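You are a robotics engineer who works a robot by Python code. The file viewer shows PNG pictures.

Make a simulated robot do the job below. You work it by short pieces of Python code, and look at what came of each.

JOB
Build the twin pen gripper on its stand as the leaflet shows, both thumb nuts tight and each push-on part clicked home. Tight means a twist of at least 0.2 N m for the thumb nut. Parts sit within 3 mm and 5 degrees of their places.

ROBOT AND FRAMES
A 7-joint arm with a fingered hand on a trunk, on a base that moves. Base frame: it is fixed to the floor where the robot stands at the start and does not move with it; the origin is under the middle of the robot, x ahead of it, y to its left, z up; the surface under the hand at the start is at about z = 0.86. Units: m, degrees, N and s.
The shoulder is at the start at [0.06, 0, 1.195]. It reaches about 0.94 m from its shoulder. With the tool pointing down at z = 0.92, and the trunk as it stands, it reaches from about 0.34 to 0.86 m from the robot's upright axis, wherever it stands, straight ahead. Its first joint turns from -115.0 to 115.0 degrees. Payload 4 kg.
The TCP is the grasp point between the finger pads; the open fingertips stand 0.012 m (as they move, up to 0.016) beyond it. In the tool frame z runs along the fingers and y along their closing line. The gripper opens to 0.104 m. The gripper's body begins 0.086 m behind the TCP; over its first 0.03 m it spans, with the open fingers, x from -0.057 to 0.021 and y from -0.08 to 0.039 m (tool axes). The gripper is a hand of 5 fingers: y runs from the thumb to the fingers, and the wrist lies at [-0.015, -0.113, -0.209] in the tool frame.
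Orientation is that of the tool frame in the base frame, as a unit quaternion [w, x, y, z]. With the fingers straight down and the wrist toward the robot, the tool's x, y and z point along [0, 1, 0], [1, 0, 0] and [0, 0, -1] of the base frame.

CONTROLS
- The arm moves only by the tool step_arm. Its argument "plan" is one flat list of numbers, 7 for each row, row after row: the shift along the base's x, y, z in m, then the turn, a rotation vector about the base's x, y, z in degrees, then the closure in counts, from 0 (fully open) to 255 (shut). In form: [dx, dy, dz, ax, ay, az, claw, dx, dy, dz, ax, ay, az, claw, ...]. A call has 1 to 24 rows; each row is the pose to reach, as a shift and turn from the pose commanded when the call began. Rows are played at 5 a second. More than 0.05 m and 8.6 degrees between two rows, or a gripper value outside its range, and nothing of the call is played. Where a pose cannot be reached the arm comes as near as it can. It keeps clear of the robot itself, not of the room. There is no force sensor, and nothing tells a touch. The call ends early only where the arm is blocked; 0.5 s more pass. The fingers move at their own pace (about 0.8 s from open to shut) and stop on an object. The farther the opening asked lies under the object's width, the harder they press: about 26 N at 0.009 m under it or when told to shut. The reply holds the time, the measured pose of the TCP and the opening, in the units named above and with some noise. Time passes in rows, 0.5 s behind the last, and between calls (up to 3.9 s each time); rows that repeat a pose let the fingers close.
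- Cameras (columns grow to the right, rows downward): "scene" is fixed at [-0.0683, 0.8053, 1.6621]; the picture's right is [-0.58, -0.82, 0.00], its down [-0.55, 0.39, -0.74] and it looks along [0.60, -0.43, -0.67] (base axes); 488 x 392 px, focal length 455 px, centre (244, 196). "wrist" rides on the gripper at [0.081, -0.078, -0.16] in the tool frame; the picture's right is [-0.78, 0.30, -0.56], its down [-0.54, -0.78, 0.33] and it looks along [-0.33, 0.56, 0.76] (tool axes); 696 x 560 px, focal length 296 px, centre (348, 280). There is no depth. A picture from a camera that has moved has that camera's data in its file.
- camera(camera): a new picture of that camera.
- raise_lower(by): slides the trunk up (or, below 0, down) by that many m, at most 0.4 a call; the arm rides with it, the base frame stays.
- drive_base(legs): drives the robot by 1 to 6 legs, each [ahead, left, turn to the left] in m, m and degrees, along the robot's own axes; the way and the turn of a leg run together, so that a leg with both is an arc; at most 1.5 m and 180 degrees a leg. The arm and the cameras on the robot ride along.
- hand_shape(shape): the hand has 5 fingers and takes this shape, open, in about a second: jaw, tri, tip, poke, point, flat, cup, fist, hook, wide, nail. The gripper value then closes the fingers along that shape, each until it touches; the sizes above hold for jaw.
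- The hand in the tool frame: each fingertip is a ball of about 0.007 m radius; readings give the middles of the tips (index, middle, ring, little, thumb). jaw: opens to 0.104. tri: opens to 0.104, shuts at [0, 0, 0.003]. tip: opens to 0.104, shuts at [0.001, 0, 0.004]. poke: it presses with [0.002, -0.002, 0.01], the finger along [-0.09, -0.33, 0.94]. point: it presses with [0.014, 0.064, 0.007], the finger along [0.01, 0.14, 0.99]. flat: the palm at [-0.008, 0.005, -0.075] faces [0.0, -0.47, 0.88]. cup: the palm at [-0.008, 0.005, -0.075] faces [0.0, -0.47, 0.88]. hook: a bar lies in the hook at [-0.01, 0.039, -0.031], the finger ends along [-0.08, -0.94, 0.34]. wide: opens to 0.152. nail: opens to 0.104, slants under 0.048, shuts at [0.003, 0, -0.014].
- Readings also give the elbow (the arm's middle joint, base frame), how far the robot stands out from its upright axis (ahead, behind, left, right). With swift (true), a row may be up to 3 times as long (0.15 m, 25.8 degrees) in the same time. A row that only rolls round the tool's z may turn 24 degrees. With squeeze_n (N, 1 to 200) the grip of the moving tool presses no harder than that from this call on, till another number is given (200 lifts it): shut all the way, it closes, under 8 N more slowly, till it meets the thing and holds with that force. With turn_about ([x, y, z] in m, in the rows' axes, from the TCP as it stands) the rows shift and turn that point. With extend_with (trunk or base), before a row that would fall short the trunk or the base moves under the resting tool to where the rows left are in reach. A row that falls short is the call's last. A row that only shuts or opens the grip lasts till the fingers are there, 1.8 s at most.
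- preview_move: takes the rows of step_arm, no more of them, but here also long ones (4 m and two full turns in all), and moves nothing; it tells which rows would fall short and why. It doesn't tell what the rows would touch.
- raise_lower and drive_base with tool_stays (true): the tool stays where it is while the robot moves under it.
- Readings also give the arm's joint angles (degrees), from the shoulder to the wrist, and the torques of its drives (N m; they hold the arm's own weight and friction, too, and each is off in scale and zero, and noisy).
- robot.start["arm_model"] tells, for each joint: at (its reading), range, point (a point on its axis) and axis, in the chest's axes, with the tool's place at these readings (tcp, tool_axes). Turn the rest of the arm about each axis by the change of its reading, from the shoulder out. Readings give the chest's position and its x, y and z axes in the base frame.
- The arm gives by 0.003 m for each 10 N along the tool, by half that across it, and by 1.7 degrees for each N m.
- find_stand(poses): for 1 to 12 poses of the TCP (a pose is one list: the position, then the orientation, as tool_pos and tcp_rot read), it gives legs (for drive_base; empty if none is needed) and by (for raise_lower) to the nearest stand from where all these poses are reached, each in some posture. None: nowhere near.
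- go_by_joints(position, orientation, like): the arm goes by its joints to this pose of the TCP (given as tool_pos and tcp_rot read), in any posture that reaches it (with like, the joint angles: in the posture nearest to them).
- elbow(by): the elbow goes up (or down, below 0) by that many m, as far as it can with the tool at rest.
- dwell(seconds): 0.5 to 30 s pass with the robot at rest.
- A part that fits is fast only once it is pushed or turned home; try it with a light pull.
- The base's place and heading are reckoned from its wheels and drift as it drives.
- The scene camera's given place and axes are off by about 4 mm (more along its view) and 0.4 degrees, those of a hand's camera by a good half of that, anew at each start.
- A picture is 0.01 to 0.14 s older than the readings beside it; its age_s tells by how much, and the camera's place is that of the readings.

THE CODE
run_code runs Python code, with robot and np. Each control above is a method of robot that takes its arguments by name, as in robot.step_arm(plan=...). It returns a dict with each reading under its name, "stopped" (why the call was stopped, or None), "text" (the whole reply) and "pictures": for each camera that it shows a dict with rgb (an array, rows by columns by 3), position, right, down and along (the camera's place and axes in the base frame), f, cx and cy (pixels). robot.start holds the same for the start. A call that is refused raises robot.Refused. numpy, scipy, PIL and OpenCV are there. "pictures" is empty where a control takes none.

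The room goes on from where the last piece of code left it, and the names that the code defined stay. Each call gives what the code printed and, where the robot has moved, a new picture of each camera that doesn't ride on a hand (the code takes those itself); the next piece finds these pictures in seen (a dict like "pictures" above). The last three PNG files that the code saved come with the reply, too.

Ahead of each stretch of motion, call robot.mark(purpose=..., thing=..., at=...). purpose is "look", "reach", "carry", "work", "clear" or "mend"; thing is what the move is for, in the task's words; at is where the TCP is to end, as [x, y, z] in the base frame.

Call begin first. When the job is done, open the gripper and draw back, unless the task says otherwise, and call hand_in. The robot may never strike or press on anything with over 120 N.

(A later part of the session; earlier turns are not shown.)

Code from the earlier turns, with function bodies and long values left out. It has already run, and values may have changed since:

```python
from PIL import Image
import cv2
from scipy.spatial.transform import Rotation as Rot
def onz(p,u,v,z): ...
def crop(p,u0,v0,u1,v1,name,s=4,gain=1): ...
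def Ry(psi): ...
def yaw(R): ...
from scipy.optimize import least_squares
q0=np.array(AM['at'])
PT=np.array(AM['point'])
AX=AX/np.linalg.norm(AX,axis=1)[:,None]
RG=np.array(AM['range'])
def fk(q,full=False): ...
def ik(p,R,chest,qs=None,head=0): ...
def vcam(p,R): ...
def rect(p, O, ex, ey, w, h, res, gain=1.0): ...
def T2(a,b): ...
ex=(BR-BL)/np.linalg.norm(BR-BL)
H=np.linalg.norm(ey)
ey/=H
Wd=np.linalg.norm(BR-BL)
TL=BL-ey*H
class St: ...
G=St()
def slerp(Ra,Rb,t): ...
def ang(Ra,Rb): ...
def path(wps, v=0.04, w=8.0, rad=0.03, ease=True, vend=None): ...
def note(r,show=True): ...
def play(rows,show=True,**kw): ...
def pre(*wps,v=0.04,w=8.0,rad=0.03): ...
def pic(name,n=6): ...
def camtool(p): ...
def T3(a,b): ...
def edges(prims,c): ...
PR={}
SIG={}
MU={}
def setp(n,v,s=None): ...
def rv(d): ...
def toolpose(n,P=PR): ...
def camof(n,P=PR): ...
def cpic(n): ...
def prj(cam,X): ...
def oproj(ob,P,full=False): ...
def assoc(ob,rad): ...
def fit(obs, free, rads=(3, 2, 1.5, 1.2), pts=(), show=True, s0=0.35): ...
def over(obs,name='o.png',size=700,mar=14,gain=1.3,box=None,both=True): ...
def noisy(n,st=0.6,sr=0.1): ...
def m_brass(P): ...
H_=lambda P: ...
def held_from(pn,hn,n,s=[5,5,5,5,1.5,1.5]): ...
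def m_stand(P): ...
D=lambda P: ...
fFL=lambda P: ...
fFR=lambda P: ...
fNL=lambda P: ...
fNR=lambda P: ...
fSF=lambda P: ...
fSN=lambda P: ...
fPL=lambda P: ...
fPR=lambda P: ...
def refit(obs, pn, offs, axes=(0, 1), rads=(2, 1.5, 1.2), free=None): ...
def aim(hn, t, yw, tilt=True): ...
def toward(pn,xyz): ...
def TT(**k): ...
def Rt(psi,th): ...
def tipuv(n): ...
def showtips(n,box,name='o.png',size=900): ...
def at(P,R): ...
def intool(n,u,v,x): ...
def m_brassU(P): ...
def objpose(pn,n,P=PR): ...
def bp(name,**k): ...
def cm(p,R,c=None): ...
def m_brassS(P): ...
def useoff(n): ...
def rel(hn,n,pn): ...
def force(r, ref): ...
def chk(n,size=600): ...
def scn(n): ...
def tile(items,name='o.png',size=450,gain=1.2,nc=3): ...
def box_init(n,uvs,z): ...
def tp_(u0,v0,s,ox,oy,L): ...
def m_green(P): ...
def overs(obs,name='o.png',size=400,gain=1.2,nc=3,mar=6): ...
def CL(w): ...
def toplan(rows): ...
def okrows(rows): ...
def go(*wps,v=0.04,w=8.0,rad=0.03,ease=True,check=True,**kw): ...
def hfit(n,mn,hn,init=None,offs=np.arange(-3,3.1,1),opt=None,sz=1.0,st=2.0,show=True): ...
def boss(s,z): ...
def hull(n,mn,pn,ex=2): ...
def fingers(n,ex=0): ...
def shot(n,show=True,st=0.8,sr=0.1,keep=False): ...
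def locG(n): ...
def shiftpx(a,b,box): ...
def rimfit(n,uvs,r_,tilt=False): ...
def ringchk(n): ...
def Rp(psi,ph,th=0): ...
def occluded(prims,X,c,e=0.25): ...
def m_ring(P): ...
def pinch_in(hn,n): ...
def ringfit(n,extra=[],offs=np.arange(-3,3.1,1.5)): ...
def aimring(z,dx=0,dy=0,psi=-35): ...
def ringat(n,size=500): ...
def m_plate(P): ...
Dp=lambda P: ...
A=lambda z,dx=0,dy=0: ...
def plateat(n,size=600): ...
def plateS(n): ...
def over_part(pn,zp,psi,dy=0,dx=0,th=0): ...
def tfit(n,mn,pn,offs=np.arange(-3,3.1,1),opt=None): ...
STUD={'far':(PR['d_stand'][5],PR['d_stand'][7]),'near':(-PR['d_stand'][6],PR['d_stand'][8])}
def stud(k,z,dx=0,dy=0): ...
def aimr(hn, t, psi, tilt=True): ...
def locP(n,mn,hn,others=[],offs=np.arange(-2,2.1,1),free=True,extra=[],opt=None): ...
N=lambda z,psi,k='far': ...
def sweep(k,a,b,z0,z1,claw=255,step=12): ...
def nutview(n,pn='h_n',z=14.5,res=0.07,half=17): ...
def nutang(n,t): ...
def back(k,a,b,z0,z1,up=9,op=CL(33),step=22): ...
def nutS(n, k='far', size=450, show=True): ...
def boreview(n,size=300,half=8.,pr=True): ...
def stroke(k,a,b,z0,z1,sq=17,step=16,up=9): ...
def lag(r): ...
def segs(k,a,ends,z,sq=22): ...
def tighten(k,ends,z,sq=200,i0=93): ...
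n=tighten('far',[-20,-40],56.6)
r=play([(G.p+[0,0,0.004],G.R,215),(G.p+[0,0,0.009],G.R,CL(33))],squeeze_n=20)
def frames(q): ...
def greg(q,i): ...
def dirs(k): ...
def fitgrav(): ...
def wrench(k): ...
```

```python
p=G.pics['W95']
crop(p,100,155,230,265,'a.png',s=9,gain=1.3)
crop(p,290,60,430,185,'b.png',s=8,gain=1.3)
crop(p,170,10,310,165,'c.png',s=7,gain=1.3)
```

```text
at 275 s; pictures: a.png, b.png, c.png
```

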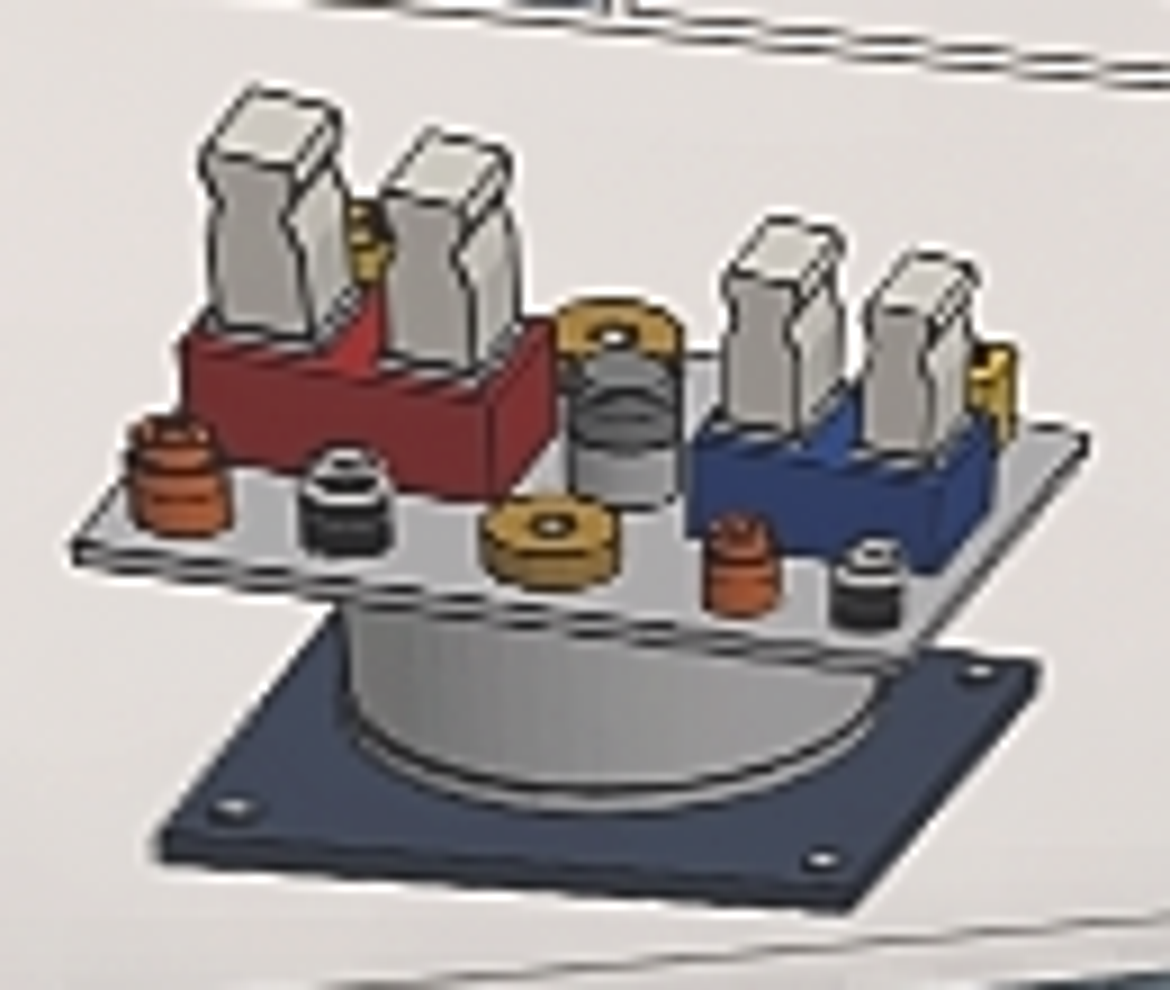

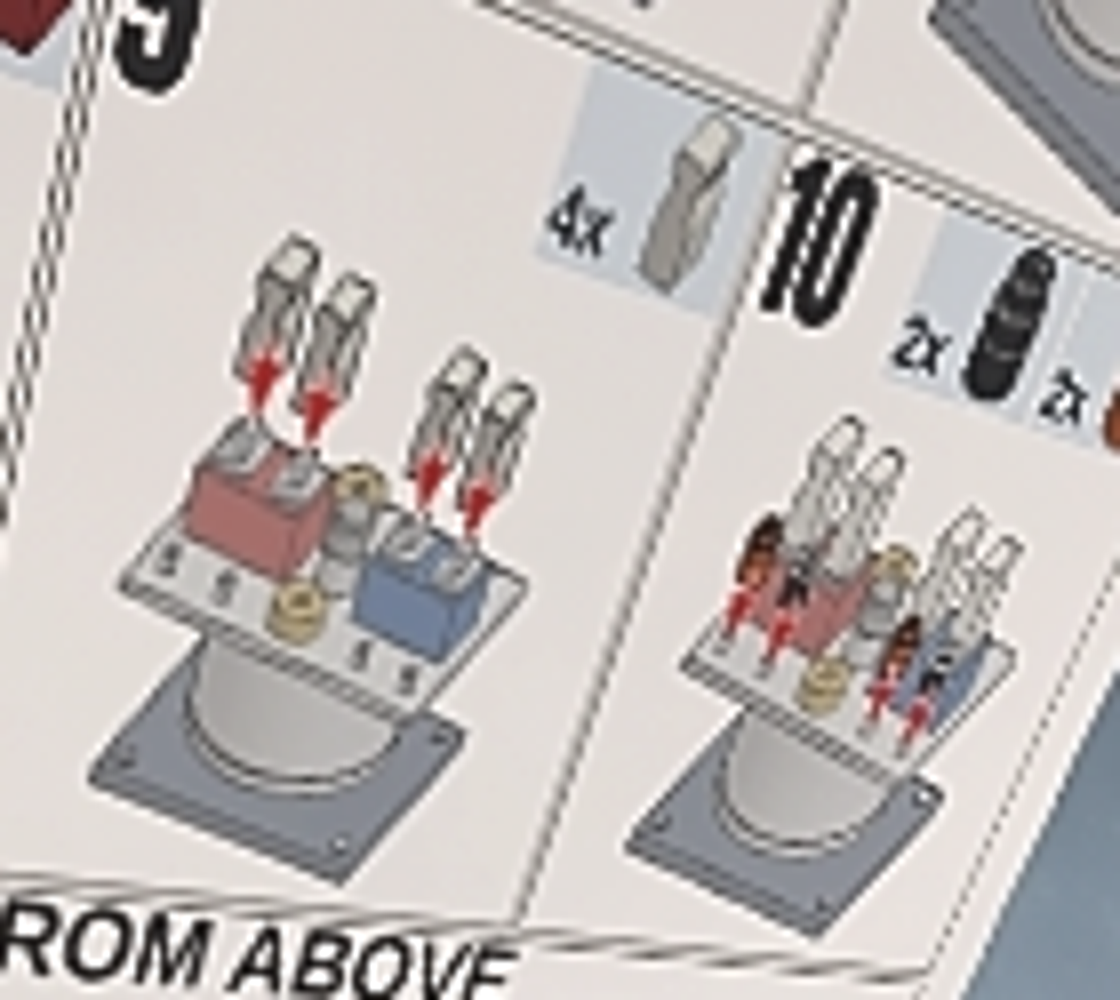

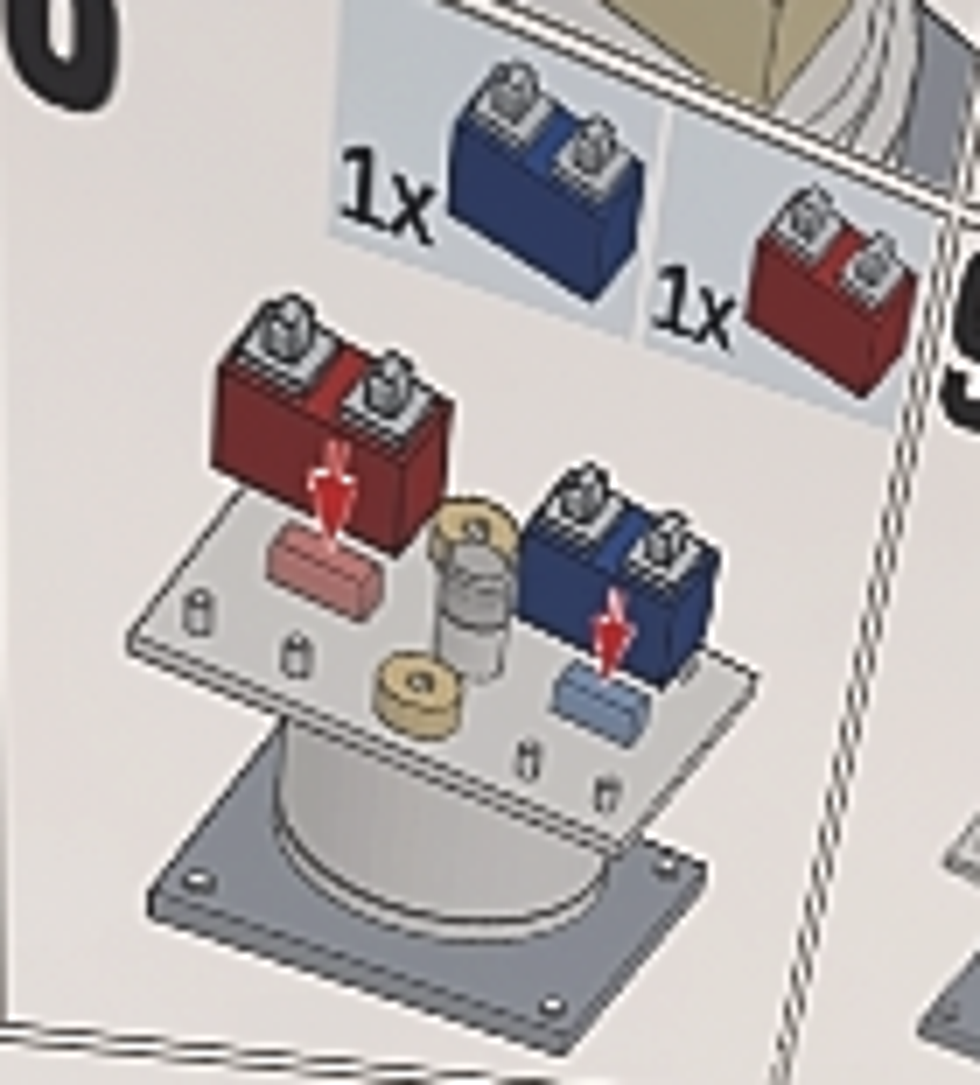

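```python
print(PR['h_n'],G.psi,G.off,G.offR)
print(nutang('W95',stud('far',56.5)))
robot.mark(purpose='work',thing='thumb nut',at=[float(v) for v in N(56.6,-70)[0]])
r=play([N(60.5,-37)[:2]+(CL(33),),N(56.8,-36)[:2]+(CL(33),)],squeeze_n=22); G.psi=-36
w0=wrench(-1); print(w0[0].round(2))
r=play([(G.p,G.R,255)]+sweep('far',-36,-62,56.6,56.6,step=10),squeeze_n=22); G.psi=-62
w1=wrench(-1); print(w1[0].round(2),w1[1].round(2),'lag',lag(r),r['fingertips'],r['joint torques'])
shot('W96',keep=True)
setp('h_t',[-1,-0.5,-13,0,0,0],[4,4,0.05,1e-3,.3,.3]); o=('W96','nut','h_t'); refit([o],'h_t',np.arange(-4,4.1,0.5))
print(nutang('W96',objpose('h_t','W96')[0]))
tile([('W95',stud('far',66),30),('W96',stud('far',66),30)],size=500)
```

```text
[ -1.1  -0.4 -13.3   0.    0.    0. ] -40 [-0.0012 -0.0015  0.0008] [[ 1.      0.0035  0.    ]
 [-0.0035  1.     -0.    ]
 [-0.      0.      1.    ]]
(28.4, 0.07)
t 275.6 cmd [0.4916 0.3541 0.9666] yaw -35.8 err mm [-1.3 -3.   1. ] rot [ 0.05  0.15 -0.2 ] w 0.0331 stop None
[ 0.02  0.02 -1.74  0.07 -0.03  0.05]
t 277.6 cmd [0.4914 0.3536 0.9664] yaw -61.8 err mm [-1.5 -2.5  0.2] rot [-0.06 -0.25  0.04] w 0.0157 stop None
[-2.88 -2.56  0.12 -0.01  0.05 -0.23] [0.84 0.54 1.   0.13 0.13 0.09] lag 11.3 [[0.0102, 0.0127, 0.0035], [-0.0077, 0.0149, 0.0032], [-0.0255, -0.0059, -0.0645], [-0.0358, -0.0072, -0.07], [-0.0051, -0.0179, 0.0022]] [1.12, -13.72, -6.55, -0.58, -0.76, 0.91, -0.03]
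W96 tcp [490.77 352.85 966.59] off [-0.61 -0.75  0.2 ] [ 0.14 -0.25  0.22]
h_t [ -1.02  -1.01 -13.     0.    -0.01   0.02] +- [0.15 0.13 0.05 0.   0.29 0.29]
[('W96', 'nut', 66, 0.25)]
(24.5, 0.05)
at 278 s; pictures: scene, o.png
```

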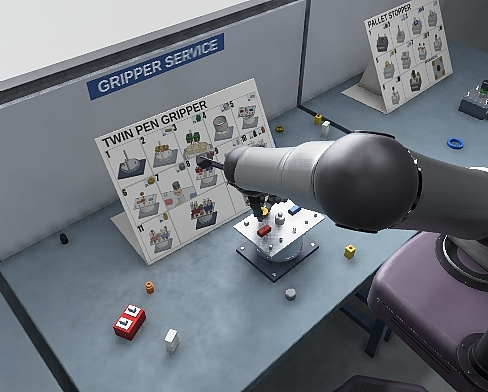

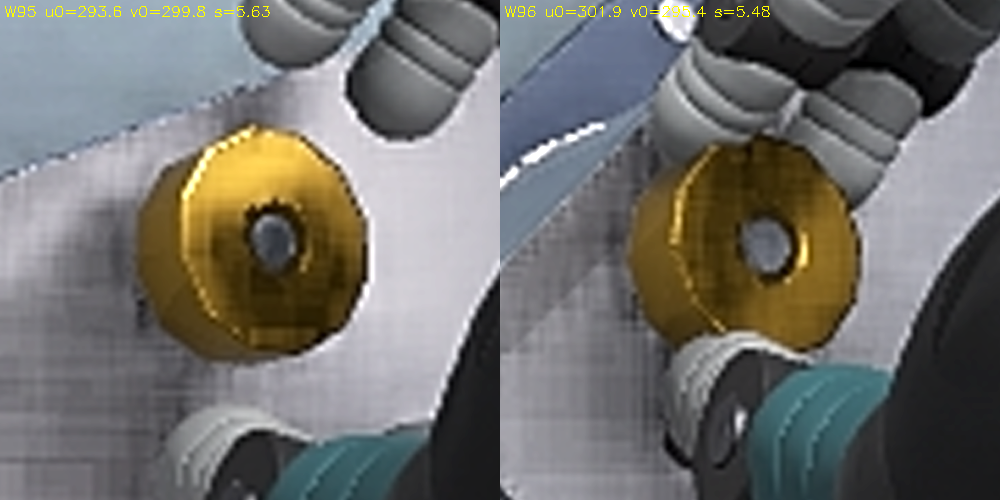

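```python
r=play(sweep('far',-62,-78,56.6,56.6,step=10),squeeze_n=23); G.psi=-78
w1=wrench(-1); print(w1[0].round(2),w1[1].round(2),'lag',lag(r),r['fingertips'],r['joint torques'])
shot('W97',keep=True)
setp('h_t',[-1,-0.5,-13,0,0,0],[4,4,0.05,1e-3,.3,.3]); o=('W97','nut','h_t'); refit([o],'h_t',np.arange(-4,4.1,0.5))
print(nutang('W97',objpose('h_t','W97')[0]))
def topview(n,c,half=18,size=450,gain=1.3):
    im=rect(cpic(n),(np.array(c)+[half,half,0])/1000,[0,-1,0],[-1,0,0],2*half/1000,2*half/1000,2*half/size/1000,gain); cv2.putText(im,n,(4,16),0,0.5,(255,0,0),1); return im
Image.fromarray(np.hstack([topview(n,stud('far',71)) for n in('W95','W96','W97')])).save('o.png')
rr=robot.camera(camera='scene'); print([k for k in rr.keys()])
```

```text
t 278.9 cmd [0.4911 0.3534 0.9664] yaw -77.8 err mm [ 0.7 -2.5 -0.8] rot [-0.11 -0.01  0.2 ] w 0.0156 stop None
[-0.13  0.42  0.04 -0.13  0.05 -0.38] [0.76 0.53 0.85 0.12 0.13 0.09] lag 11.2 [[0.0108, 0.0114, 0.0027], [-0.0086, 0.0156, 0.004], [-0.0262, -0.0043, -0.0651], [-0.0367, -0.0048, -0.0705], [-0.0051, -0.0179, 0.0022]] [1.07, -15.62, -6.7, -2.59, -0.66, 0.35, 0.2]
W97 tcp [490.56 353.14 966.31] off [-0.57 -0.25 -0.08] [ 0.05 -0.01  0.31]
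h_t [ -0.57  -0.35 -13.     0.     0.     0.05] +- [0.14 0.12 0.05 0.   0.29 0.29]
[('W97', 'nut', 64, 0.23)]
(21.5, 0.08)
['stopped', 'text', 'taken', 'pictures']
at 279 s; pictures: scene, o.png
```

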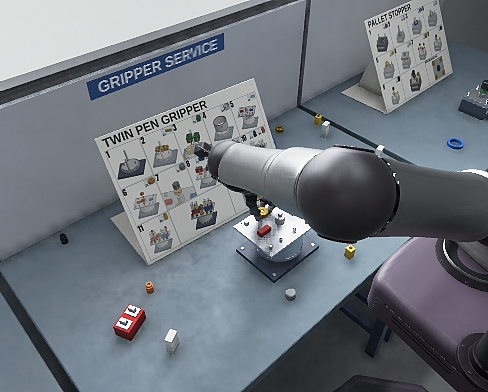

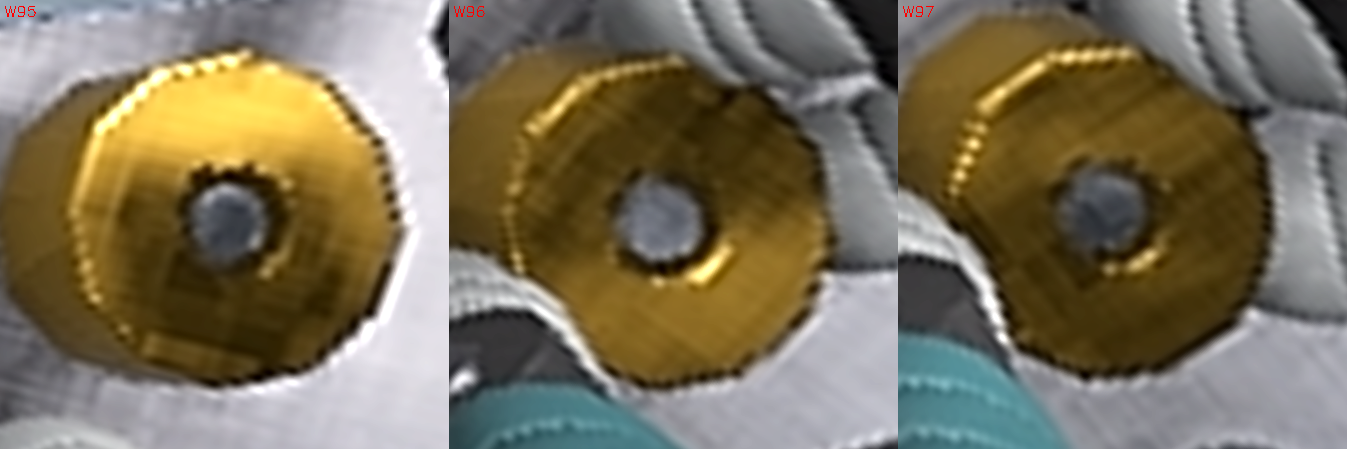

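```python
setp('p_NF',[*stud('far',56.5),0,0,0],[0.3,0.3,0.3,1e-3,0.3,0.3])
robot.mark(purpose='clear',thing='thumb nut',at=[0.491,0.353,0.995])
p0=G.p.copy()
pg,Rg=over_part('p_n2',10,-15,1.1); print(pg)
rows=[(G.p,G.R,CL(34))]
r=play(rows,show=False)
robot.mark(purpose='reach',thing='second thumb nut',at=[float(v) for v in pg])
go((p0+[0,0,0.035],-76,CL(36)),([0.56,0.10,1.0],-42,CL(42)),([0.68,0.025,0.97],-20,CL(42)),(pg+[0,0,0.032],-15,CL(42)),v=0.045,rad=0.05)
shot('W98'); Image.fromarray(G.pics['W98']['rgb']).resize((1392,1120),Image.BICUBIC).save('b.png')
o=tfit('W98','nut','p_n2',offs=np.arange(-8,8.1,1)); over([o],size=400)
```

```text
[0.8285 0.0259 0.8732]
t 284.8 cmd [0.8285 0.0259 0.9052] yaw -15.0 err mm [-0.9 -2.7  1.6] rot [-0.23  0.11 -0.27] w 0.0404 stop None
W98 tcp [826.15  23.26 904.9 ] off [-2.32 -2.68 -0.29] [-0.11  0.2  -0.22]
p_t [829.36  26.69   0.  ] +- [0.11 0.12 0.  ]
[('W98', 'nut', 83, 0.22)]
at 285 s; pictures: scene, b.png, o.png
```

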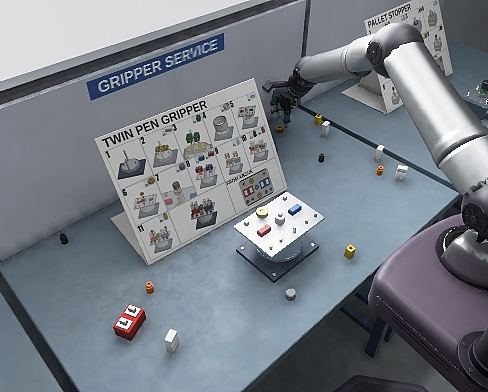

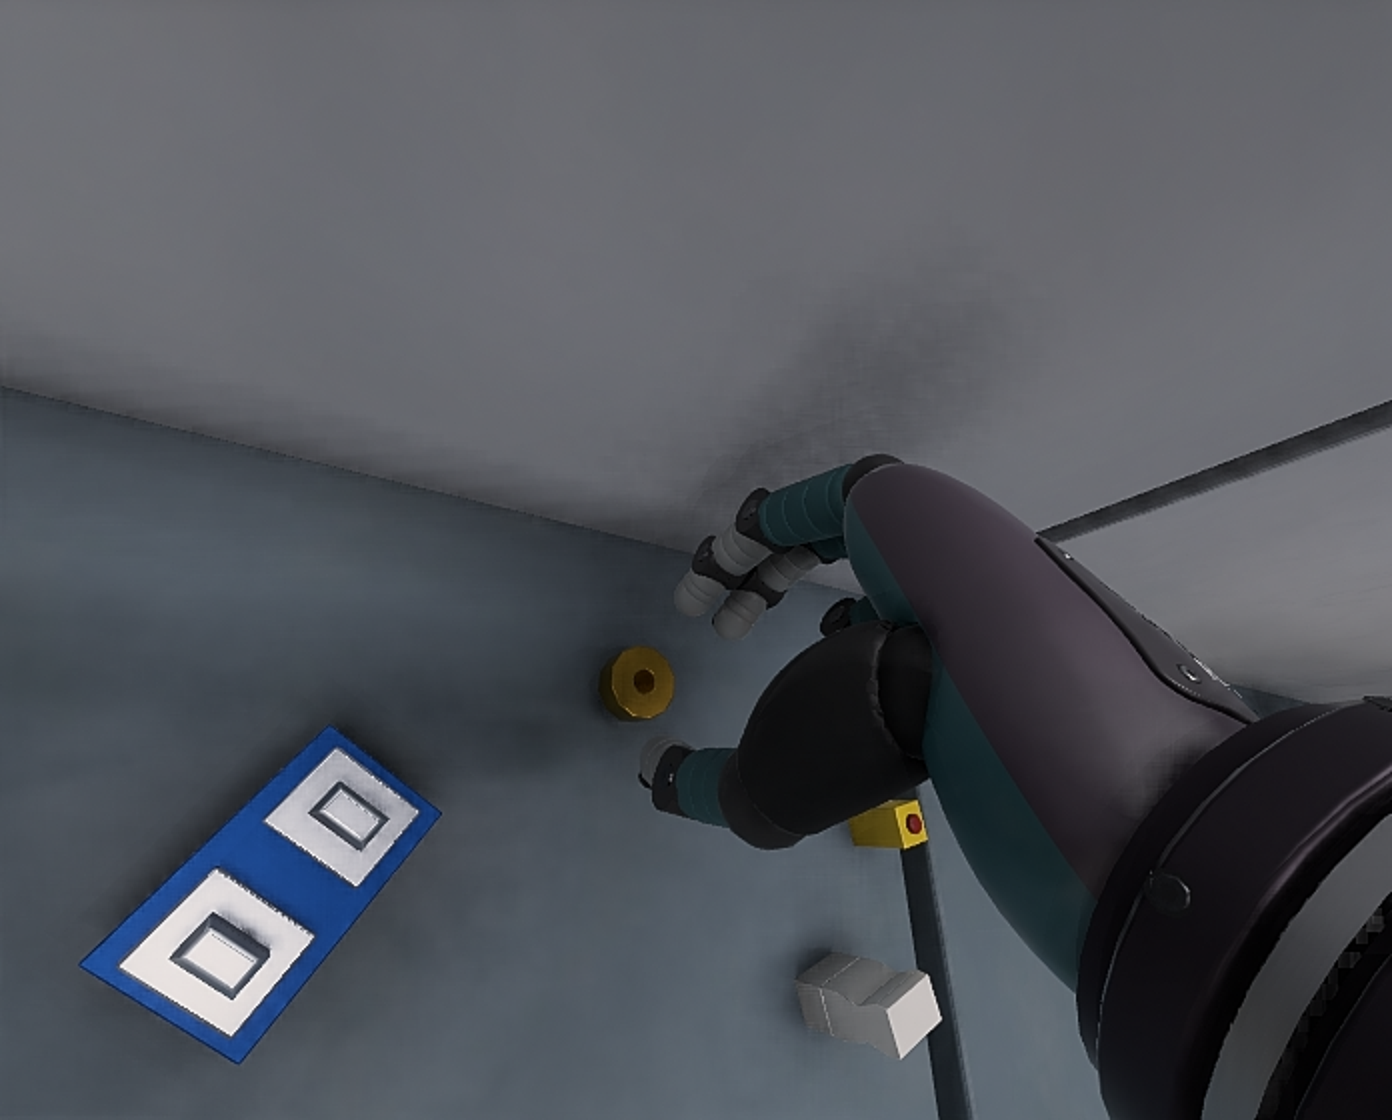

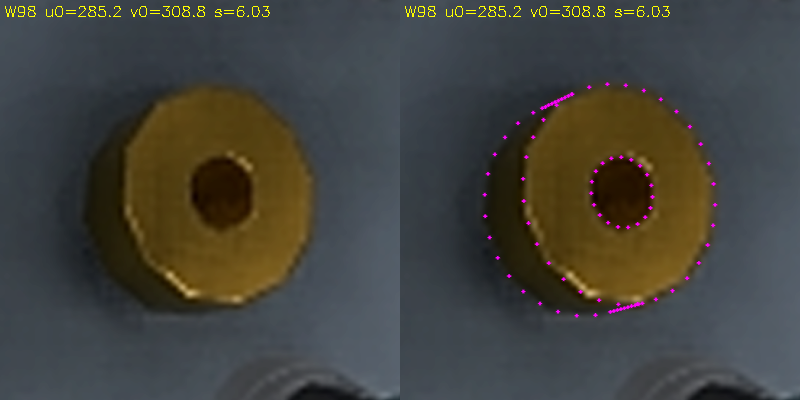

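```python
cp=cpic('W98')
for u,v in[(0,386),(350,470),(690,553)]: print(onz(cp,u/2,v/2,0.860))
scn('S21')
pg,Rg=over_part('p_t',10,-15,1.1)
wall=onz(cp,345,276.5,0.860)[0]
if wall>pg[0]+0.055:
    r=go(cm(pg,Rg,CL(38)),v=0.015)
    shot('W99',keep=True)
    r=play([(G.p,G.R,255)]*2,squeeze_n=15); print(r['fingertips'])
    robot.mark(purpose='carry',thing='second thumb nut',at=[float(v) for v in N(74,60,'near')[0]])
    r=go((G.p+[0,0,0.03],None,255),v=0.015)
    shot('W100',keep=True); o=hfit('W100','nut','h_n',[-1.1,-0.4,-13.3,0,0,0],sz=0.5); over([o],size=400)
```

```text
[0.8684 0.2173 0.86  ]
[0.8789 0.1378 0.86  ]
[0.896  0.0039 0.86  ]
t 286.4 cmd [0.8306 0.0296 0.8735] yaw -14.8 err mm [-2.7 -2.7  0.8] rot [ 0.    0.14 -0.1 ] w 0.039 stop None
W99 tcp [827.17  28.51 874.23] off [-3.44 -1.14  0.75] [ 0.14  0.22 -0.02]
t 288.1 cmd [0.8306 0.0296 0.8735] yaw -14.8 err mm [-3.  -3.   0.9] rot [ 0.    0.14 -0.1 ] w 0.0199 stop None
[[0.0089, 0.0141, 0.0037], [-0.0087, 0.0152, 0.0046], [-0.0247, -0.0065, -0.0606], [-0.0348, -0.0082, -0.0671], [-0.0005, -0.019, 0.0026]]
t 289.2 cmd [0.8306 0.0296 0.9035] yaw -14.8 err mm [-1.  -2.7  1.5] rot [ 0.    0.14 -0.1 ] w 0.0189 stop None
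W100 tcp [827.66  26.92 904.68] off [-2.96 -2.73  1.21] [ 0.15  0.16 -0.14]
h_n [ -0.91  -1.27 -13.32   3.24   1.18   0.95] +- [0.42 0.37 0.48 5.58 1.13 1.32]
[('W100', 'nut', 64, 0.16)]
at 289 s; pictures: scene, o.png
```

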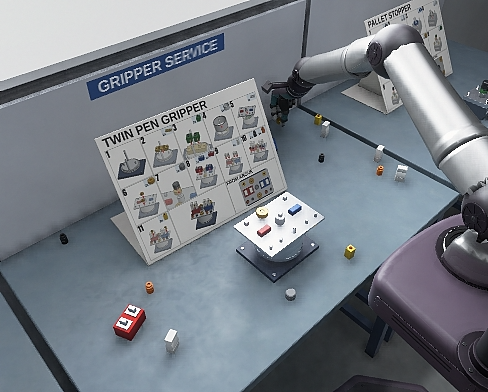

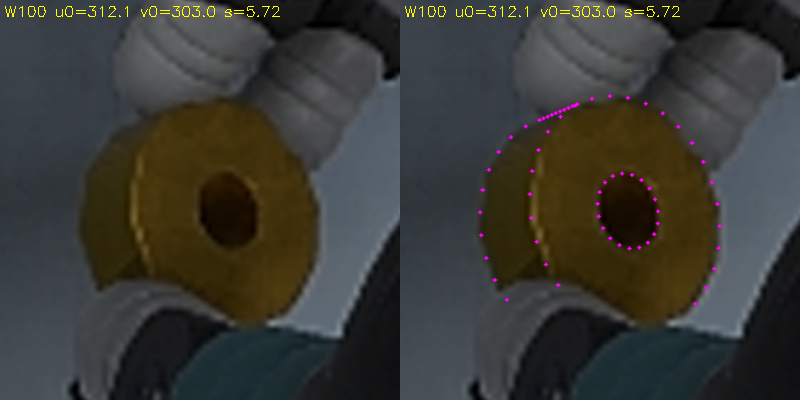

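```python
print(robot.start['arm_model'].keys() if hasattr(robot.start['arm_model'],'keys') else robot.start['arm_model'])
am=robot.start['arm_model']
print([ (j['range']) for j in am['joints']] if 'joints' in am else am)
print(G.r['joint angles'])
setp('h_n',[-1.0,-0.9,-13.3,0,0,0],[5,5,.5,8,2,2])
def pv(rows):
    tx=robot.preview_move(plan=toplan(rows))['text']; return tx[:400]
base=[(np.array([0.66,0.02,0.98]),Ry(-15),255),(np.array([0.5,0.15,1.0]),Ry(-15),255)]
for ys in([0,60,120,150,160,170,180,190,200,210,220,240],[-30,-80,-120,-140,-150,-160,-170,-180,-190,-200,-220]):
    print(ys,pv(base+[N(57,y,'near') for y in ys]))
```

```text
dict_keys(['at', 'range', 'point', 'axis', 'slides', 'tcp', 'tool_axes'])
{'at': [-12.48, 1.01, 8.54, 118.85, -27.83, 27.82, 42.0], 'range': [[-112.0, 112.0], [-18.0, 155.0], [-147.0, 147.0], [2.0, 152.0], [-164.0, 164.0], [-115.0, 115.0], [-172.0, 172.0]], 'point': [[0.0592, -0.001, -0.0998], [0.0591, -0.0011, 0.0002], [0.0609, -0.0008, 0.1051], [0.0649, -0.0001, 0.3501], [0.1555, 0.035, 0.2945], [0.3482, 0.1094, 0.1762], [0.3904, 0.1095, 0.1204]], 'axis': [[0.0007, 0.0009, -1.0], [-0.2161, 0.9764, 0.0007], [0.0164, 0.0029, 0.9999], [-0.3587, 0.9335, 0.0032], [0.8096, 0.3127, -0.4968], [-0.5341, 0.7436, -0.4023], [0.6023, 0.0008, -0.7982]], 'slides': [False, False, False, False, False, False, False], 'tcp': [0.4618, 0.1246, -0.0329], 'tool_axes': [[0.0, 1.0, 0.001], [1.0, 0.0, 0.0007], [0.0007, 0.001, -1.0]]}
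[16.6, 73.2, 5.3, 48.0, -9.7, 21.9, 5.7]
[0, 60, 120, 150, 160, 170, 180, 190, 200, 210, 220, 240] every row is in reach
fingertips at the last pose, as now bent (base frame): [[0.412, 0.31, 0.966], [0.396, 0.317, 0.965], [0.393, 0.343, 1.034], [0.383, 0.35, 1.039], [0.421, 0.342, 0.966]]
[-30, -80, -120, -140, -150, -160, -170, -180, -190, -200, -220] every row is in reach
fingertips at the last pose, as now bent (base frame): [[0.395, 0.33, 0.966], [0.404, 0.344, 0.965], [0.43, 0.343, 1.034], [0.439, 0.352, 1.039], [0.424, 0.316, 0.966]]
at 289 s; pictures: scene
```

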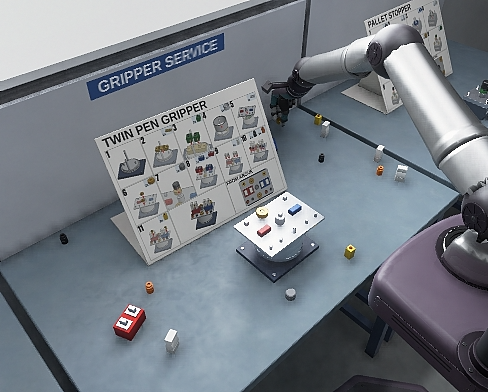

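```python
for ys in([0,60,120,160,200,220,240,250,260,270,280,290,300,310,320],[-30,-80,-120,-160,-200,-220,-230,-240,-250,-260,-270,-280,-290,-300,-310]):
    print(ys,pv(base+[N(57,y,'near') for y in ys]))
print(G.r.keys()); print(G.r.get('chest'))
for e in G.log[-60:]:
    print(round(yaw(e['R'])),e['r']['joint angles'],e['r'].get('elbow'))
```

```text
[0, 60, 120, 160, 200, 220, 240, 250, 260, 270, 280, 290, 300, 310, 320] every row is in reach
fingertips at the last pose, as now bent (base frame): [[0.429, 0.325, 0.966], [0.42, 0.31, 0.965], [0.393, 0.311, 1.034], [0.385, 0.303, 1.039], [0.399, 0.339, 0.966]]
[-30, -80, -120, -160, -200, -220, -230, -240, -250, -260, -270, -280, -290, -300, -310] every row is in reach
fingertips at the last pose, as now bent (base frame): [[0.415, 0.345, 0.966], [0.429, 0.335, 0.965], [0.428, 0.309, 1.034], [0.436, 0.3, 1.039], [0.4, 0.315, 0.966]]
dict_keys(['stopped', 'text', 'time_s', 'tool_pos', 'tcp_rot', 'width', 'shape', 'fingertips', 'joint angles', 'joint torques', 'elbow', "joints allow a turn about the tool's z of", 'trunk travel left (down, up)', 'robot x, y, heading', 'stands out', 'chest position', 'chest axes', 'pictures'])
None
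-35 [-4.4, 40.2, -21.3, 120.6, -9.7, -6.5, 35.9] [0.3257, 0.2166, 1.4626]
-35 [-4.4, 40.2, -21.3, 120.6, -9.7, -6.6, 36.0] [0.3244, 0.219, 1.4601]
-35 [-4.4, 40.2, -21.3, 120.6, -9.7, -6.6, 36.0] [0.3244, 0.219, 1.4601]
-35 [-3.8, 42.8, -20.8, 120.0, -9.3, -8.3, 36.1] [0.339, 0.2149, 1.4538]
-35 [-5.4, 43.6, -21.7, 120.2, -8.3, -9.4, 36.4] [0.3388, 0.2235, 1.4489]
-35 [-5.4, 43.7, -21.7, 120.2, -8.3, -9.4, 36.4] [0.3388, 0.2235, 1.4489]
-35 [-5.7, 41.2, -22.0, 120.7, -8.6, -7.5, 36.0] [0.3246, 0.2249, 1.4595]
-35 [-5.7, 41.1, -22.0, 120.6, -8.6, -7.4, 35.9] [0.3246, 0.2249, 1.4595]
-35 [6.1, 36.8, -10.7, 115.3, -11.9, 8.0, 32.9] [0.3074, 0.177, 1.4715]
-35 [-22.2, 22.8, -6.2, 114.9, -22.3, 32.9, 69.5] [0.2234, 0.2547, 1.5167]
-35 [-26.0, 34.1, -10.4, 116.2, -25.5, 20.3, 76.2] [0.2743, 0.2876, 1.482]
-35 [-25.0, 37.0, -9.0, 113.5, -24.9, 22.6, 74.5] [0.2883, 0.2897, 1.4754]
-35 [-24.9, 37.3, -8.9, 113.5, -24.8, 22.3, 74.4] [0.2899, 0.2899, 1.4738]
93 [-17.3, 47.7, 22.3, 111.7, -104.8, -16.4, 45.1] [0.348, 0.2759, 1.4288]
93 [-12.9, 54.6, 27.4, 110.4, -100.0, -11.8, 35.5] [0.3757, 0.2637, 1.3983]
93 [-13.0, 54.5, 27.2, 110.4, -100.2, -12.0, 35.8] [0.3757, 0.2637, 1.3983]
93 [-14.8, 52.0, 25.4, 110.8, -102.2, -13.8, 39.8] [0.367, 0.2727, 1.4128]
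6 [-58.9, 25.2, -37.8, 136.4, -4.2, -12.3, 26.7] [0.1769, 0.3275, 1.5134]
6 [-57.7, 27.1, -36.4, 136.4, -4.2, -14.2, 27.4] [0.1857, 0.3358, 1.5061]
6 [-55.2, 30.5, -33.9, 137.0, -4.1, -19.5, 29.0] [0.2003, 0.3463, 1.4971]
6 [-54.9, 30.7, -33.6, 136.9, -4.3, -19.3, 29.0] [0.2013, 0.3452, 1.5012]
7 [-52.8, 29.4, -32.2, 136.4, -6.6, -17.4, 29.2] [0.2046, 0.3373, 1.4996]
6 [-52.6, 30.4, -32.0, 135.8, -6.0, -17.3, 29.5] [0.2078, 0.3403, 1.4964]
6 [-52.8, 30.2, -32.1, 136.0, -5.9, -17.3, 29.4] [0.205, 0.3416, 1.5001]
0 [31.5, 51.0, -35.9, 122.0, -74.8, -56.8, 31.1] [0.3317, 0.0581, 1.4154]
0 [33.1, 56.0, -33.4, 120.3, -70.6, -57.8, 27.7] [0.3415, 0.0419, 1.393]
0 [33.1, 56.0, -33.4, 120.4, -70.6, -57.7, 27.6] [0.3415, 0.0419, 1.393]
110 [-19.0, 40.1, -16.3, 101.8, -126.7, -63.9, 40.0] [0.3121, 0.2731, 1.4641]
110 [-18.7, 41.5, -16.0, 101.4, -126.1, -63.8, 39.3] [0.3192, 0.2761, 1.4583]
110 [-18.6, 42.2, -15.8, 101.2, -125.8, -63.5, 38.9] [0.3205, 0.2764, 1.452]
110 [-18.5, 42.5, -15.8, 101.1, -125.7, -63.4, 38.8] [0.3236, 0.2751, 1.4534]
-130 [-66.2, 69.4, -63.5, 85.6, 33.6, 87.9, 126.6] [0.2318, 0.4992, 1.3171]
-106 [-73.2, 67.2, -63.7, 92.5, 27.8, 74.6, 110.9] [0.1927, 0.5101, 1.3302]
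110 [-19.4, 42.3, -16.7, 101.2, -125.5, -63.5, 38.4] [0.3203, 0.2772, 1.4524]
110 [-19.5, 42.1, -16.7, 101.6, -125.2, -63.3, 38.7] [0.3191, 0.2779, 1.4525]
90 [-19.4, 38.6, -17.2, 109.4, -113.3, -53.5, 44.3] [0.3044, 0.2715, 1.4688]
-100 [-75.2, 66.3, -63.5, 95.0, 26.2, 69.4, 107.5] [0.1798, 0.5098, 1.3364]
158 [-23.4, 49.5, -14.1, 85.7, -150.0, -81.0, 18.5] [0.3416, 0.3056, 1.4209]
-100 [-75.1, 66.5, -63.4, 94.9, 26.5, 69.9, 107.9] [0.1811, 0.5096, 1.3352]
158 [-23.8, 49.5, -14.5, 86.1, -149.6, -80.8, 18.3] [0.3433, 0.3068, 1.4213]
-100 [-74.7, 66.5, -63.0, 94.7, 26.3, 69.7, 107.5] [0.1831, 0.5112, 1.3356]
158 [-22.8, 49.6, -13.2, 85.8, -150.5, -80.3, 18.7] [0.3474, 0.3034, 1.4231]
-100 [-75.0, 67.0, -63.7, 94.6, 27.0, 70.2, 106.9] [0.1812, 0.5098, 1.3329]
158 [-23.1, 50.0, -13.6, 85.6, -150.0, -80.5, 18.5] [0.3456, 0.3031, 1.421]
-100 [-75.2, 67.5, -64.0, 94.6, 27.4, 70.4, 106.8] [0.1834, 0.5132, 1.3277]
158 [-23.0, 49.9, -13.6, 85.7, -150.1, -80.4, 18.6] [0.3471, 0.3083, 1.4198]
105 [-18.8, 42.0, -16.1, 103.1, -122.9, -60.3, 40.4] [0.32, 0.2755, 1.4559]
55 [-20.9, 33.0, -14.2, 121.7, -84.9, -32.8, 48.0] [0.2784, 0.2681, 1.4884]
0 [-58.5, 35.5, -36.5, 127.7, -7.5, -10.2, 40.5] [0.2079, 0.3749, 1.4785]
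-20 [-74.2, 43.4, -49.5, 124.1, 8.7, 3.5, 50.8] [0.1654, 0.4309, 1.4509]
-40 [-81.4, 52.0, -57.2, 117.4, 14.4, 20.7, 67.3] [0.1399, 0.475, 1.4093]
-40 [-82.3, 51.0, -58.2, 117.5, 13.8, 22.1, 67.1] [0.1343, 0.4664, 1.417]
-36 [-80.8, 50.3, -56.0, 119.1, 13.2, 17.2, 64.6] [0.1424, 0.4664, 1.4146]
-62 [-82.8, 59.4, -61.5, 109.6, 19.8, 39.8, 82.2] [0.1396, 0.5021, 1.373]
-78 [-80.5, 63.3, -62.9, 103.1, 22.6, 53.3, 92.6] [0.1512, 0.5081, 1.3526]
-78 [-80.3, 63.3, -62.9, 103.0, 22.7, 53.6, 92.9] [0.1512, 0.5081, 1.3526]
-15 [16.5, 72.8, 4.6, 48.5, -10.0, 21.9, 6.5] [0.4175, 0.1028, 1.3004]
-15 [16.4, 76.7, 5.1, 46.4, -9.9, 20.0, 6.0] [0.4259, 0.1031, 1.2748]
-15 [16.4, 76.7, 5.1, 46.5, -9.9, 20.0, 6.0] [0.4227, 0.1024, 1.2757]
-15 [16.6, 73.2, 5.3, 48.0, -9.7, 21.9, 5.7] [0.4176, 0.1043, 1.2957]
at 289 s; pictures: scene
```

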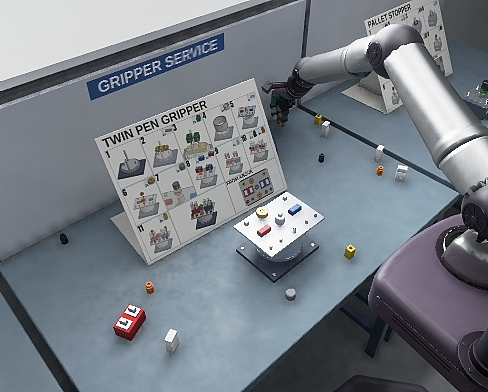

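```python
ch=np.array(G.r['chest position']); print(ch,G.r['chest axes'],G.r["joints allow a turn about the tool's z of"],G.r['stands out'])
def ikb(p,R,qs,wreg=0.02):
    pl=np.array(p)-ch
    def f(q):
        a,b=fk(q); m=np.maximum(0,np.maximum(RG[:,0]+12-q,q-RG[:,1]+12))
        return np.r_[(a-pl)*1000,np.degrees(Rot.from_matrix(b@R.T).as_rotvec())*3,(q-qs)*wreg,m*0.15]
    s=least_squares(f,np.clip(qs,RG[:,0]+.5,RG[:,1]-.5),bounds=(RG[:,0],RG[:,1])); return s.x,np.linalg.norm(s.fun[:6])
for ys,qs in((np.arange(54,321,14),[-20.9,33.0,-14.2,121.7,-84.9,-32.8,48.0]),(np.arange(-40,-307,-14),[-81.4,52.0,-57.2,117.4,14.4,20.7,67.3])):
    q=np.array(qs,float)
    for y in ys:
        p_,R_,_=N(57,y,'near'); q,e=ikb(p_,R_,q); pts=fk(q,True)[2]
        print(y,q.round(0),round(e,2),(pts[3]+ch).round(2))
```

```text
[0.0416 0.2027 1.1944] [[1.0, -0.0042, -0.0024], [0.0042, 1.0, 0.0], [0.0024, 0.0, 1.0]] [60.0, -50.0] [0.844, 0.276, 0.276, 0.276]
54 [-22.  27. -17. 136. -73. -35.  33.] 0.01 [0.25 0.26 1.51]
68 [-20.  29. -18. 132. -90. -41.  35.] 0.01 [0.26 0.26 1.5 ]
82 [ -20.   31.  -19.  127. -103.  -48.   34.] 0.0 [0.27 0.26 1.49]
96 [ -20.   34.  -20.  122. -113.  -54.   32.] 0.0 [0.28 0.27 1.49]
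110 [ -21.   36.  -20.  117. -122.  -59.   29.] 0.0 [0.29 0.27 1.48]
124 [ -22.   38.  -19.  112. -130.  -64.   25.] 0.0 [0.3  0.28 1.47]
138 [ -24.   40.  -18.  108. -138.  -68.   20.] 0.0 [0.31 0.29 1.46]
152 [ -26.   41.  -17.  105. -145.  -72.   15.] 0.0 [0.31 0.3  1.46]
166 [ -29.   43.  -17.  102. -152.  -74.    9.] 0.0 [0.31 0.31 1.45]
180 [ -39.   46.  -27.  101. -153.  -78.   -3.] 0.0 [0.29 0.36 1.44]
194 [ -50.   49.  -37.  100. -153.  -80.  -16.] 0.0 [0.27 0.4  1.42]
208 [ -59.   53.  -46.  100. -153.  -81.  -29.] 0.0 [0.24 0.44 1.41]
222 [ -68.   57.  -54.  102. -153.  -79.  -41.] 0.0 [0.21 0.47 1.39]
236 [ -75.   60.  -59.  104. -152.  -75.  -54.] 0.0 [0.18 0.49 1.37]
250 [ -81.   62.  -63.  108. -152.  -69.  -65.] 0.0 [0.15 0.51 1.36]
264 [ -87.   63.  -66.  112. -152.  -62.  -76.] 0.0 [0.12 0.51 1.36]
278 [ -92.   62.  -67.  116. -152.  -52.  -86.] 0.0 [0.09 0.51 1.36]
292 [ -95.   61.  -67.  121. -152.  -42.  -97.] 0.0 [0.07 0.5  1.37]
306 [ -97.   57.  -66.  127. -152.  -30. -108.] 0.0 [0.07 0.49 1.38]
320 [ -96.   52.  -64.  131. -152.  -18. -121.] 0.01 [0.07 0.48 1.41]
-40 [-94.  49. -61. 132.  15.  16.  71.] 0.0 [0.08 0.46 1.43]
-54 [-95.  53. -63. 127.  19.  29.  80.] 0.0 [0.08 0.48 1.4 ]
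-68 [-93.  57. -64. 121.  22.  40.  88.] 0.0 [0.08 0.49 1.39]
-82 [-90.  60. -65. 117.  24.  51.  97.] 0.0 [0.1  0.5  1.37]
-96 [-87.  62. -65. 112.  27.  61. 105.] 0.0 [0.12 0.51 1.36]
-110 [-83.  64. -65. 108.  30.  70. 113.] 0.0 [0.14 0.51 1.35]
-124 [-78.  65. -65. 104.  34.  78. 121.] 0.0 [0.17 0.51 1.34]
-138 [-74.  66. -65. 102.  38.  85. 129.] 0.0 [0.19 0.51 1.34]
-152 [-70.  67. -66. 100.  42.  90. 138.] 0.0 [0.21 0.5  1.33]
-166 [-66.  67. -66. 100.  47.  94. 146.] 0.0 [0.23 0.5  1.33]
-180 [-63.  67. -66. 101.  53.  97. 155.] 0.0 [0.25 0.49 1.33]
-194 [-62.  71. -71. 102.  63. 103. 161.] 0.01 [0.25 0.5  1.31]
-208 [-61.  73. -73. 105.  70. 106. 169.] 0.09 [0.26 0.49 1.3 ]
-222 [-61.  81. -80. 110.  82. 115. 172.] 10.57 [0.27 0.51 1.25]
-236 [-59.  80. -79. 116.  88. 115. 172.] 33.13 [0.28 0.5  1.26]
-250 [-52.  64. -66. 124.  90.  99. 172.] 52.64 [0.3  0.45 1.35]
-264 [ 51.  60.  67. 122. 150. -32. 112.] 0.05 [ 0.29 -0.03  1.37]
-278 [ 51.  54.  63. 127. 152. -19. 121.] 0.01 [ 0.28 -0.02  1.4 ]
-292 [ 48.  46.  59. 132. 152.  -7. 135.] 0.01 [0.27 0.01 1.44]
-306 [ 39.  37.  49. 136. 152.   6. 152.] 0.01 [0.27 0.07 1.47]
at 289 s; pictures: none, as the robot has not moved
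```

```python
G.off=np.array([-1.2,-1.5,0.8])/1000; G.offR=np.eye(3)
pe=N(75,150,'near')
robot.mark(purpose='carry',thing='second thumb nut',at=[float(v) for v in N(61,150,'near')[0]])
r=go(([0.79,0.025,0.965],-8,255),([0.62,0.04,0.99],25,255),([0.45,0.20,1.02],100,255),(pe[0]+[0,0,0.022],143,255),pe,v=0.045,w=8.4,rad=0.05); G.psi=150
print(r['joint angles'],r['fingertips'])
shot('W101',keep=True)
obs=locP('W101','nut','h_n',others=[('nut','p_NF')]); useoff('W101')
rel('h_n','W101','p_stand'); print(STUD)
over(obs,size=700)
```

```text
t 294.1 cmd [0.4107 0.3281 0.9848] yaw 150.0 err mm [-2.  -1.   0.1] rot [-0.1  -0.06 -0.16] w 0.0184 stop None
[38.1, 68.1, 72.5, 105.9, -33.3, 72.2, -102.9] [[0.0073, 0.0136, 0.0034], [-0.0101, 0.0161, 0.0044], [-0.0245, -0.0045, -0.0649], [-0.0365, -0.0053, -0.0706], [-0.0013, -0.018, 0.0025]]
W101 tcp [408.16 328.66 984.77] off [-2.52  0.58 -0.02] [-0.19 -0.14 -0.11]
h_n [ -1.1   -2.19 -13.33  -1.27   1.23   0.89] +- [0.42 0.36 0.48 6.28 1.11 1.32]
[('W101', 'nut', 61, 0.21)]
off [-2.04  1.4   0.18] [-0.18 -0.08 -0.46]
in p_stand [-41.96   3.92  74.35] yaw 141.0 tilt [-1.7 -0. ]
{'far': (np.float64(38.79184482001275), np.float64(15.916397580169363)), 'near': (np.float64(-42.37789878196211), np.float64(0.03092336179899192))}
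at 294 s; pictures: scene, o.png
```

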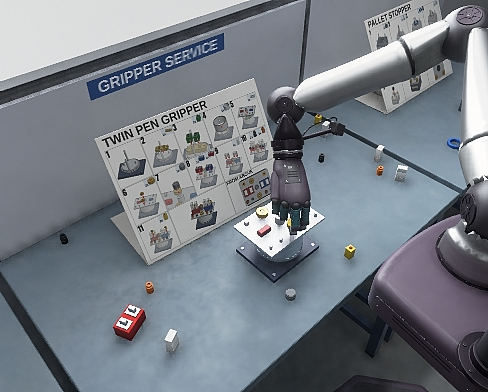

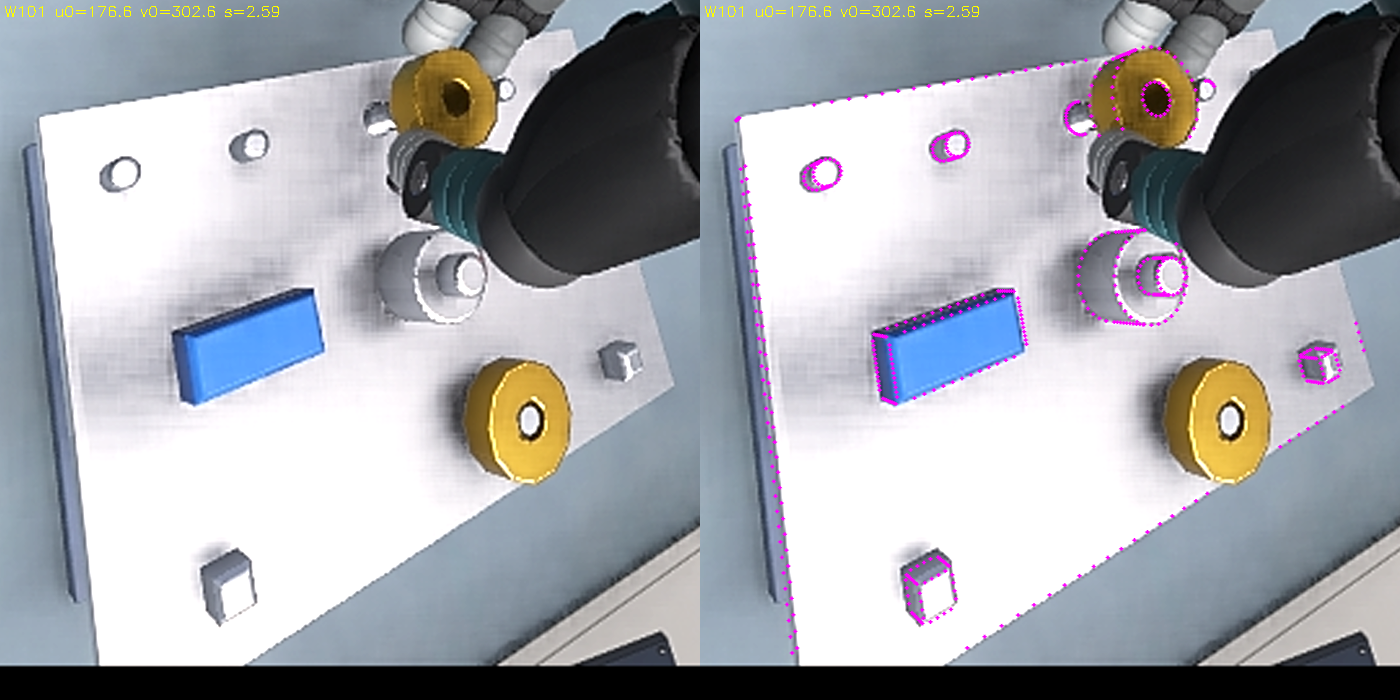

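```python
n='W101'
def locS(n,hh,show=True,freeP=True):
    hp=hull(n,'plate','p_P',4); MU['p_P']=PR['p_P'].copy(); SIG['p_P'][:]=[1,1,0.2,0.7,0.3,0.3]
    pl=(n,'plate','p_P',{'not':hh+hull(n,'nut','p_NF',3)})
    lm=[(n,'base','p_stand',{'not':hp}),(n,'nut','p_NF',{'not':hh}),(n,'stand','p_stand',{'only':[5,8],'not':hh+[]})]
    fit([pl]+lm[:2],['e_'+n]+(['p_P'] if freeP else []),rads=(3,2,1.5,1.2),show=show); return [pl]+lm[:2]
P0=PR['p_P'].copy()
ob=locS(n,hull(n,'nut','h_n',4)); rel('p_P',None,'p_stand'); rel('h_n',n,'p_stand'); print(P0,PR['p_P'])
over(ob+[obs[0]],size=700)
```

```text
e_W101 [ 0.88  0.86 -0.05  0.11  0.07 -0.06] +- [0.11 0.18 0.21 0.08 0.09 0.08]
p_P [452.09 332.74 947.74   7.36  -0.05   0.24] +- [0.11 0.13 0.17 0.09 0.13 0.14]
[('W101', 'plate', 523, 0.45), ('W101', 'base', 36, 0.14), ('W101', 'nut', 87, 0.18)]
in p_stand [-0.68  0.64 50.45] yaw 0.1 tilt [-0.   0.2]
in p_stand [-41.56   3.94  74.1 ] yaw 141.3 tilt [-1.6 -0. ]
[451.8083 332.5264 947.8855   6.8009  -0.1942   0.4617] [452.0857 332.7395 947.7429   7.3602  -0.0531   0.2393]
at 294 s; pictures: o.png
```

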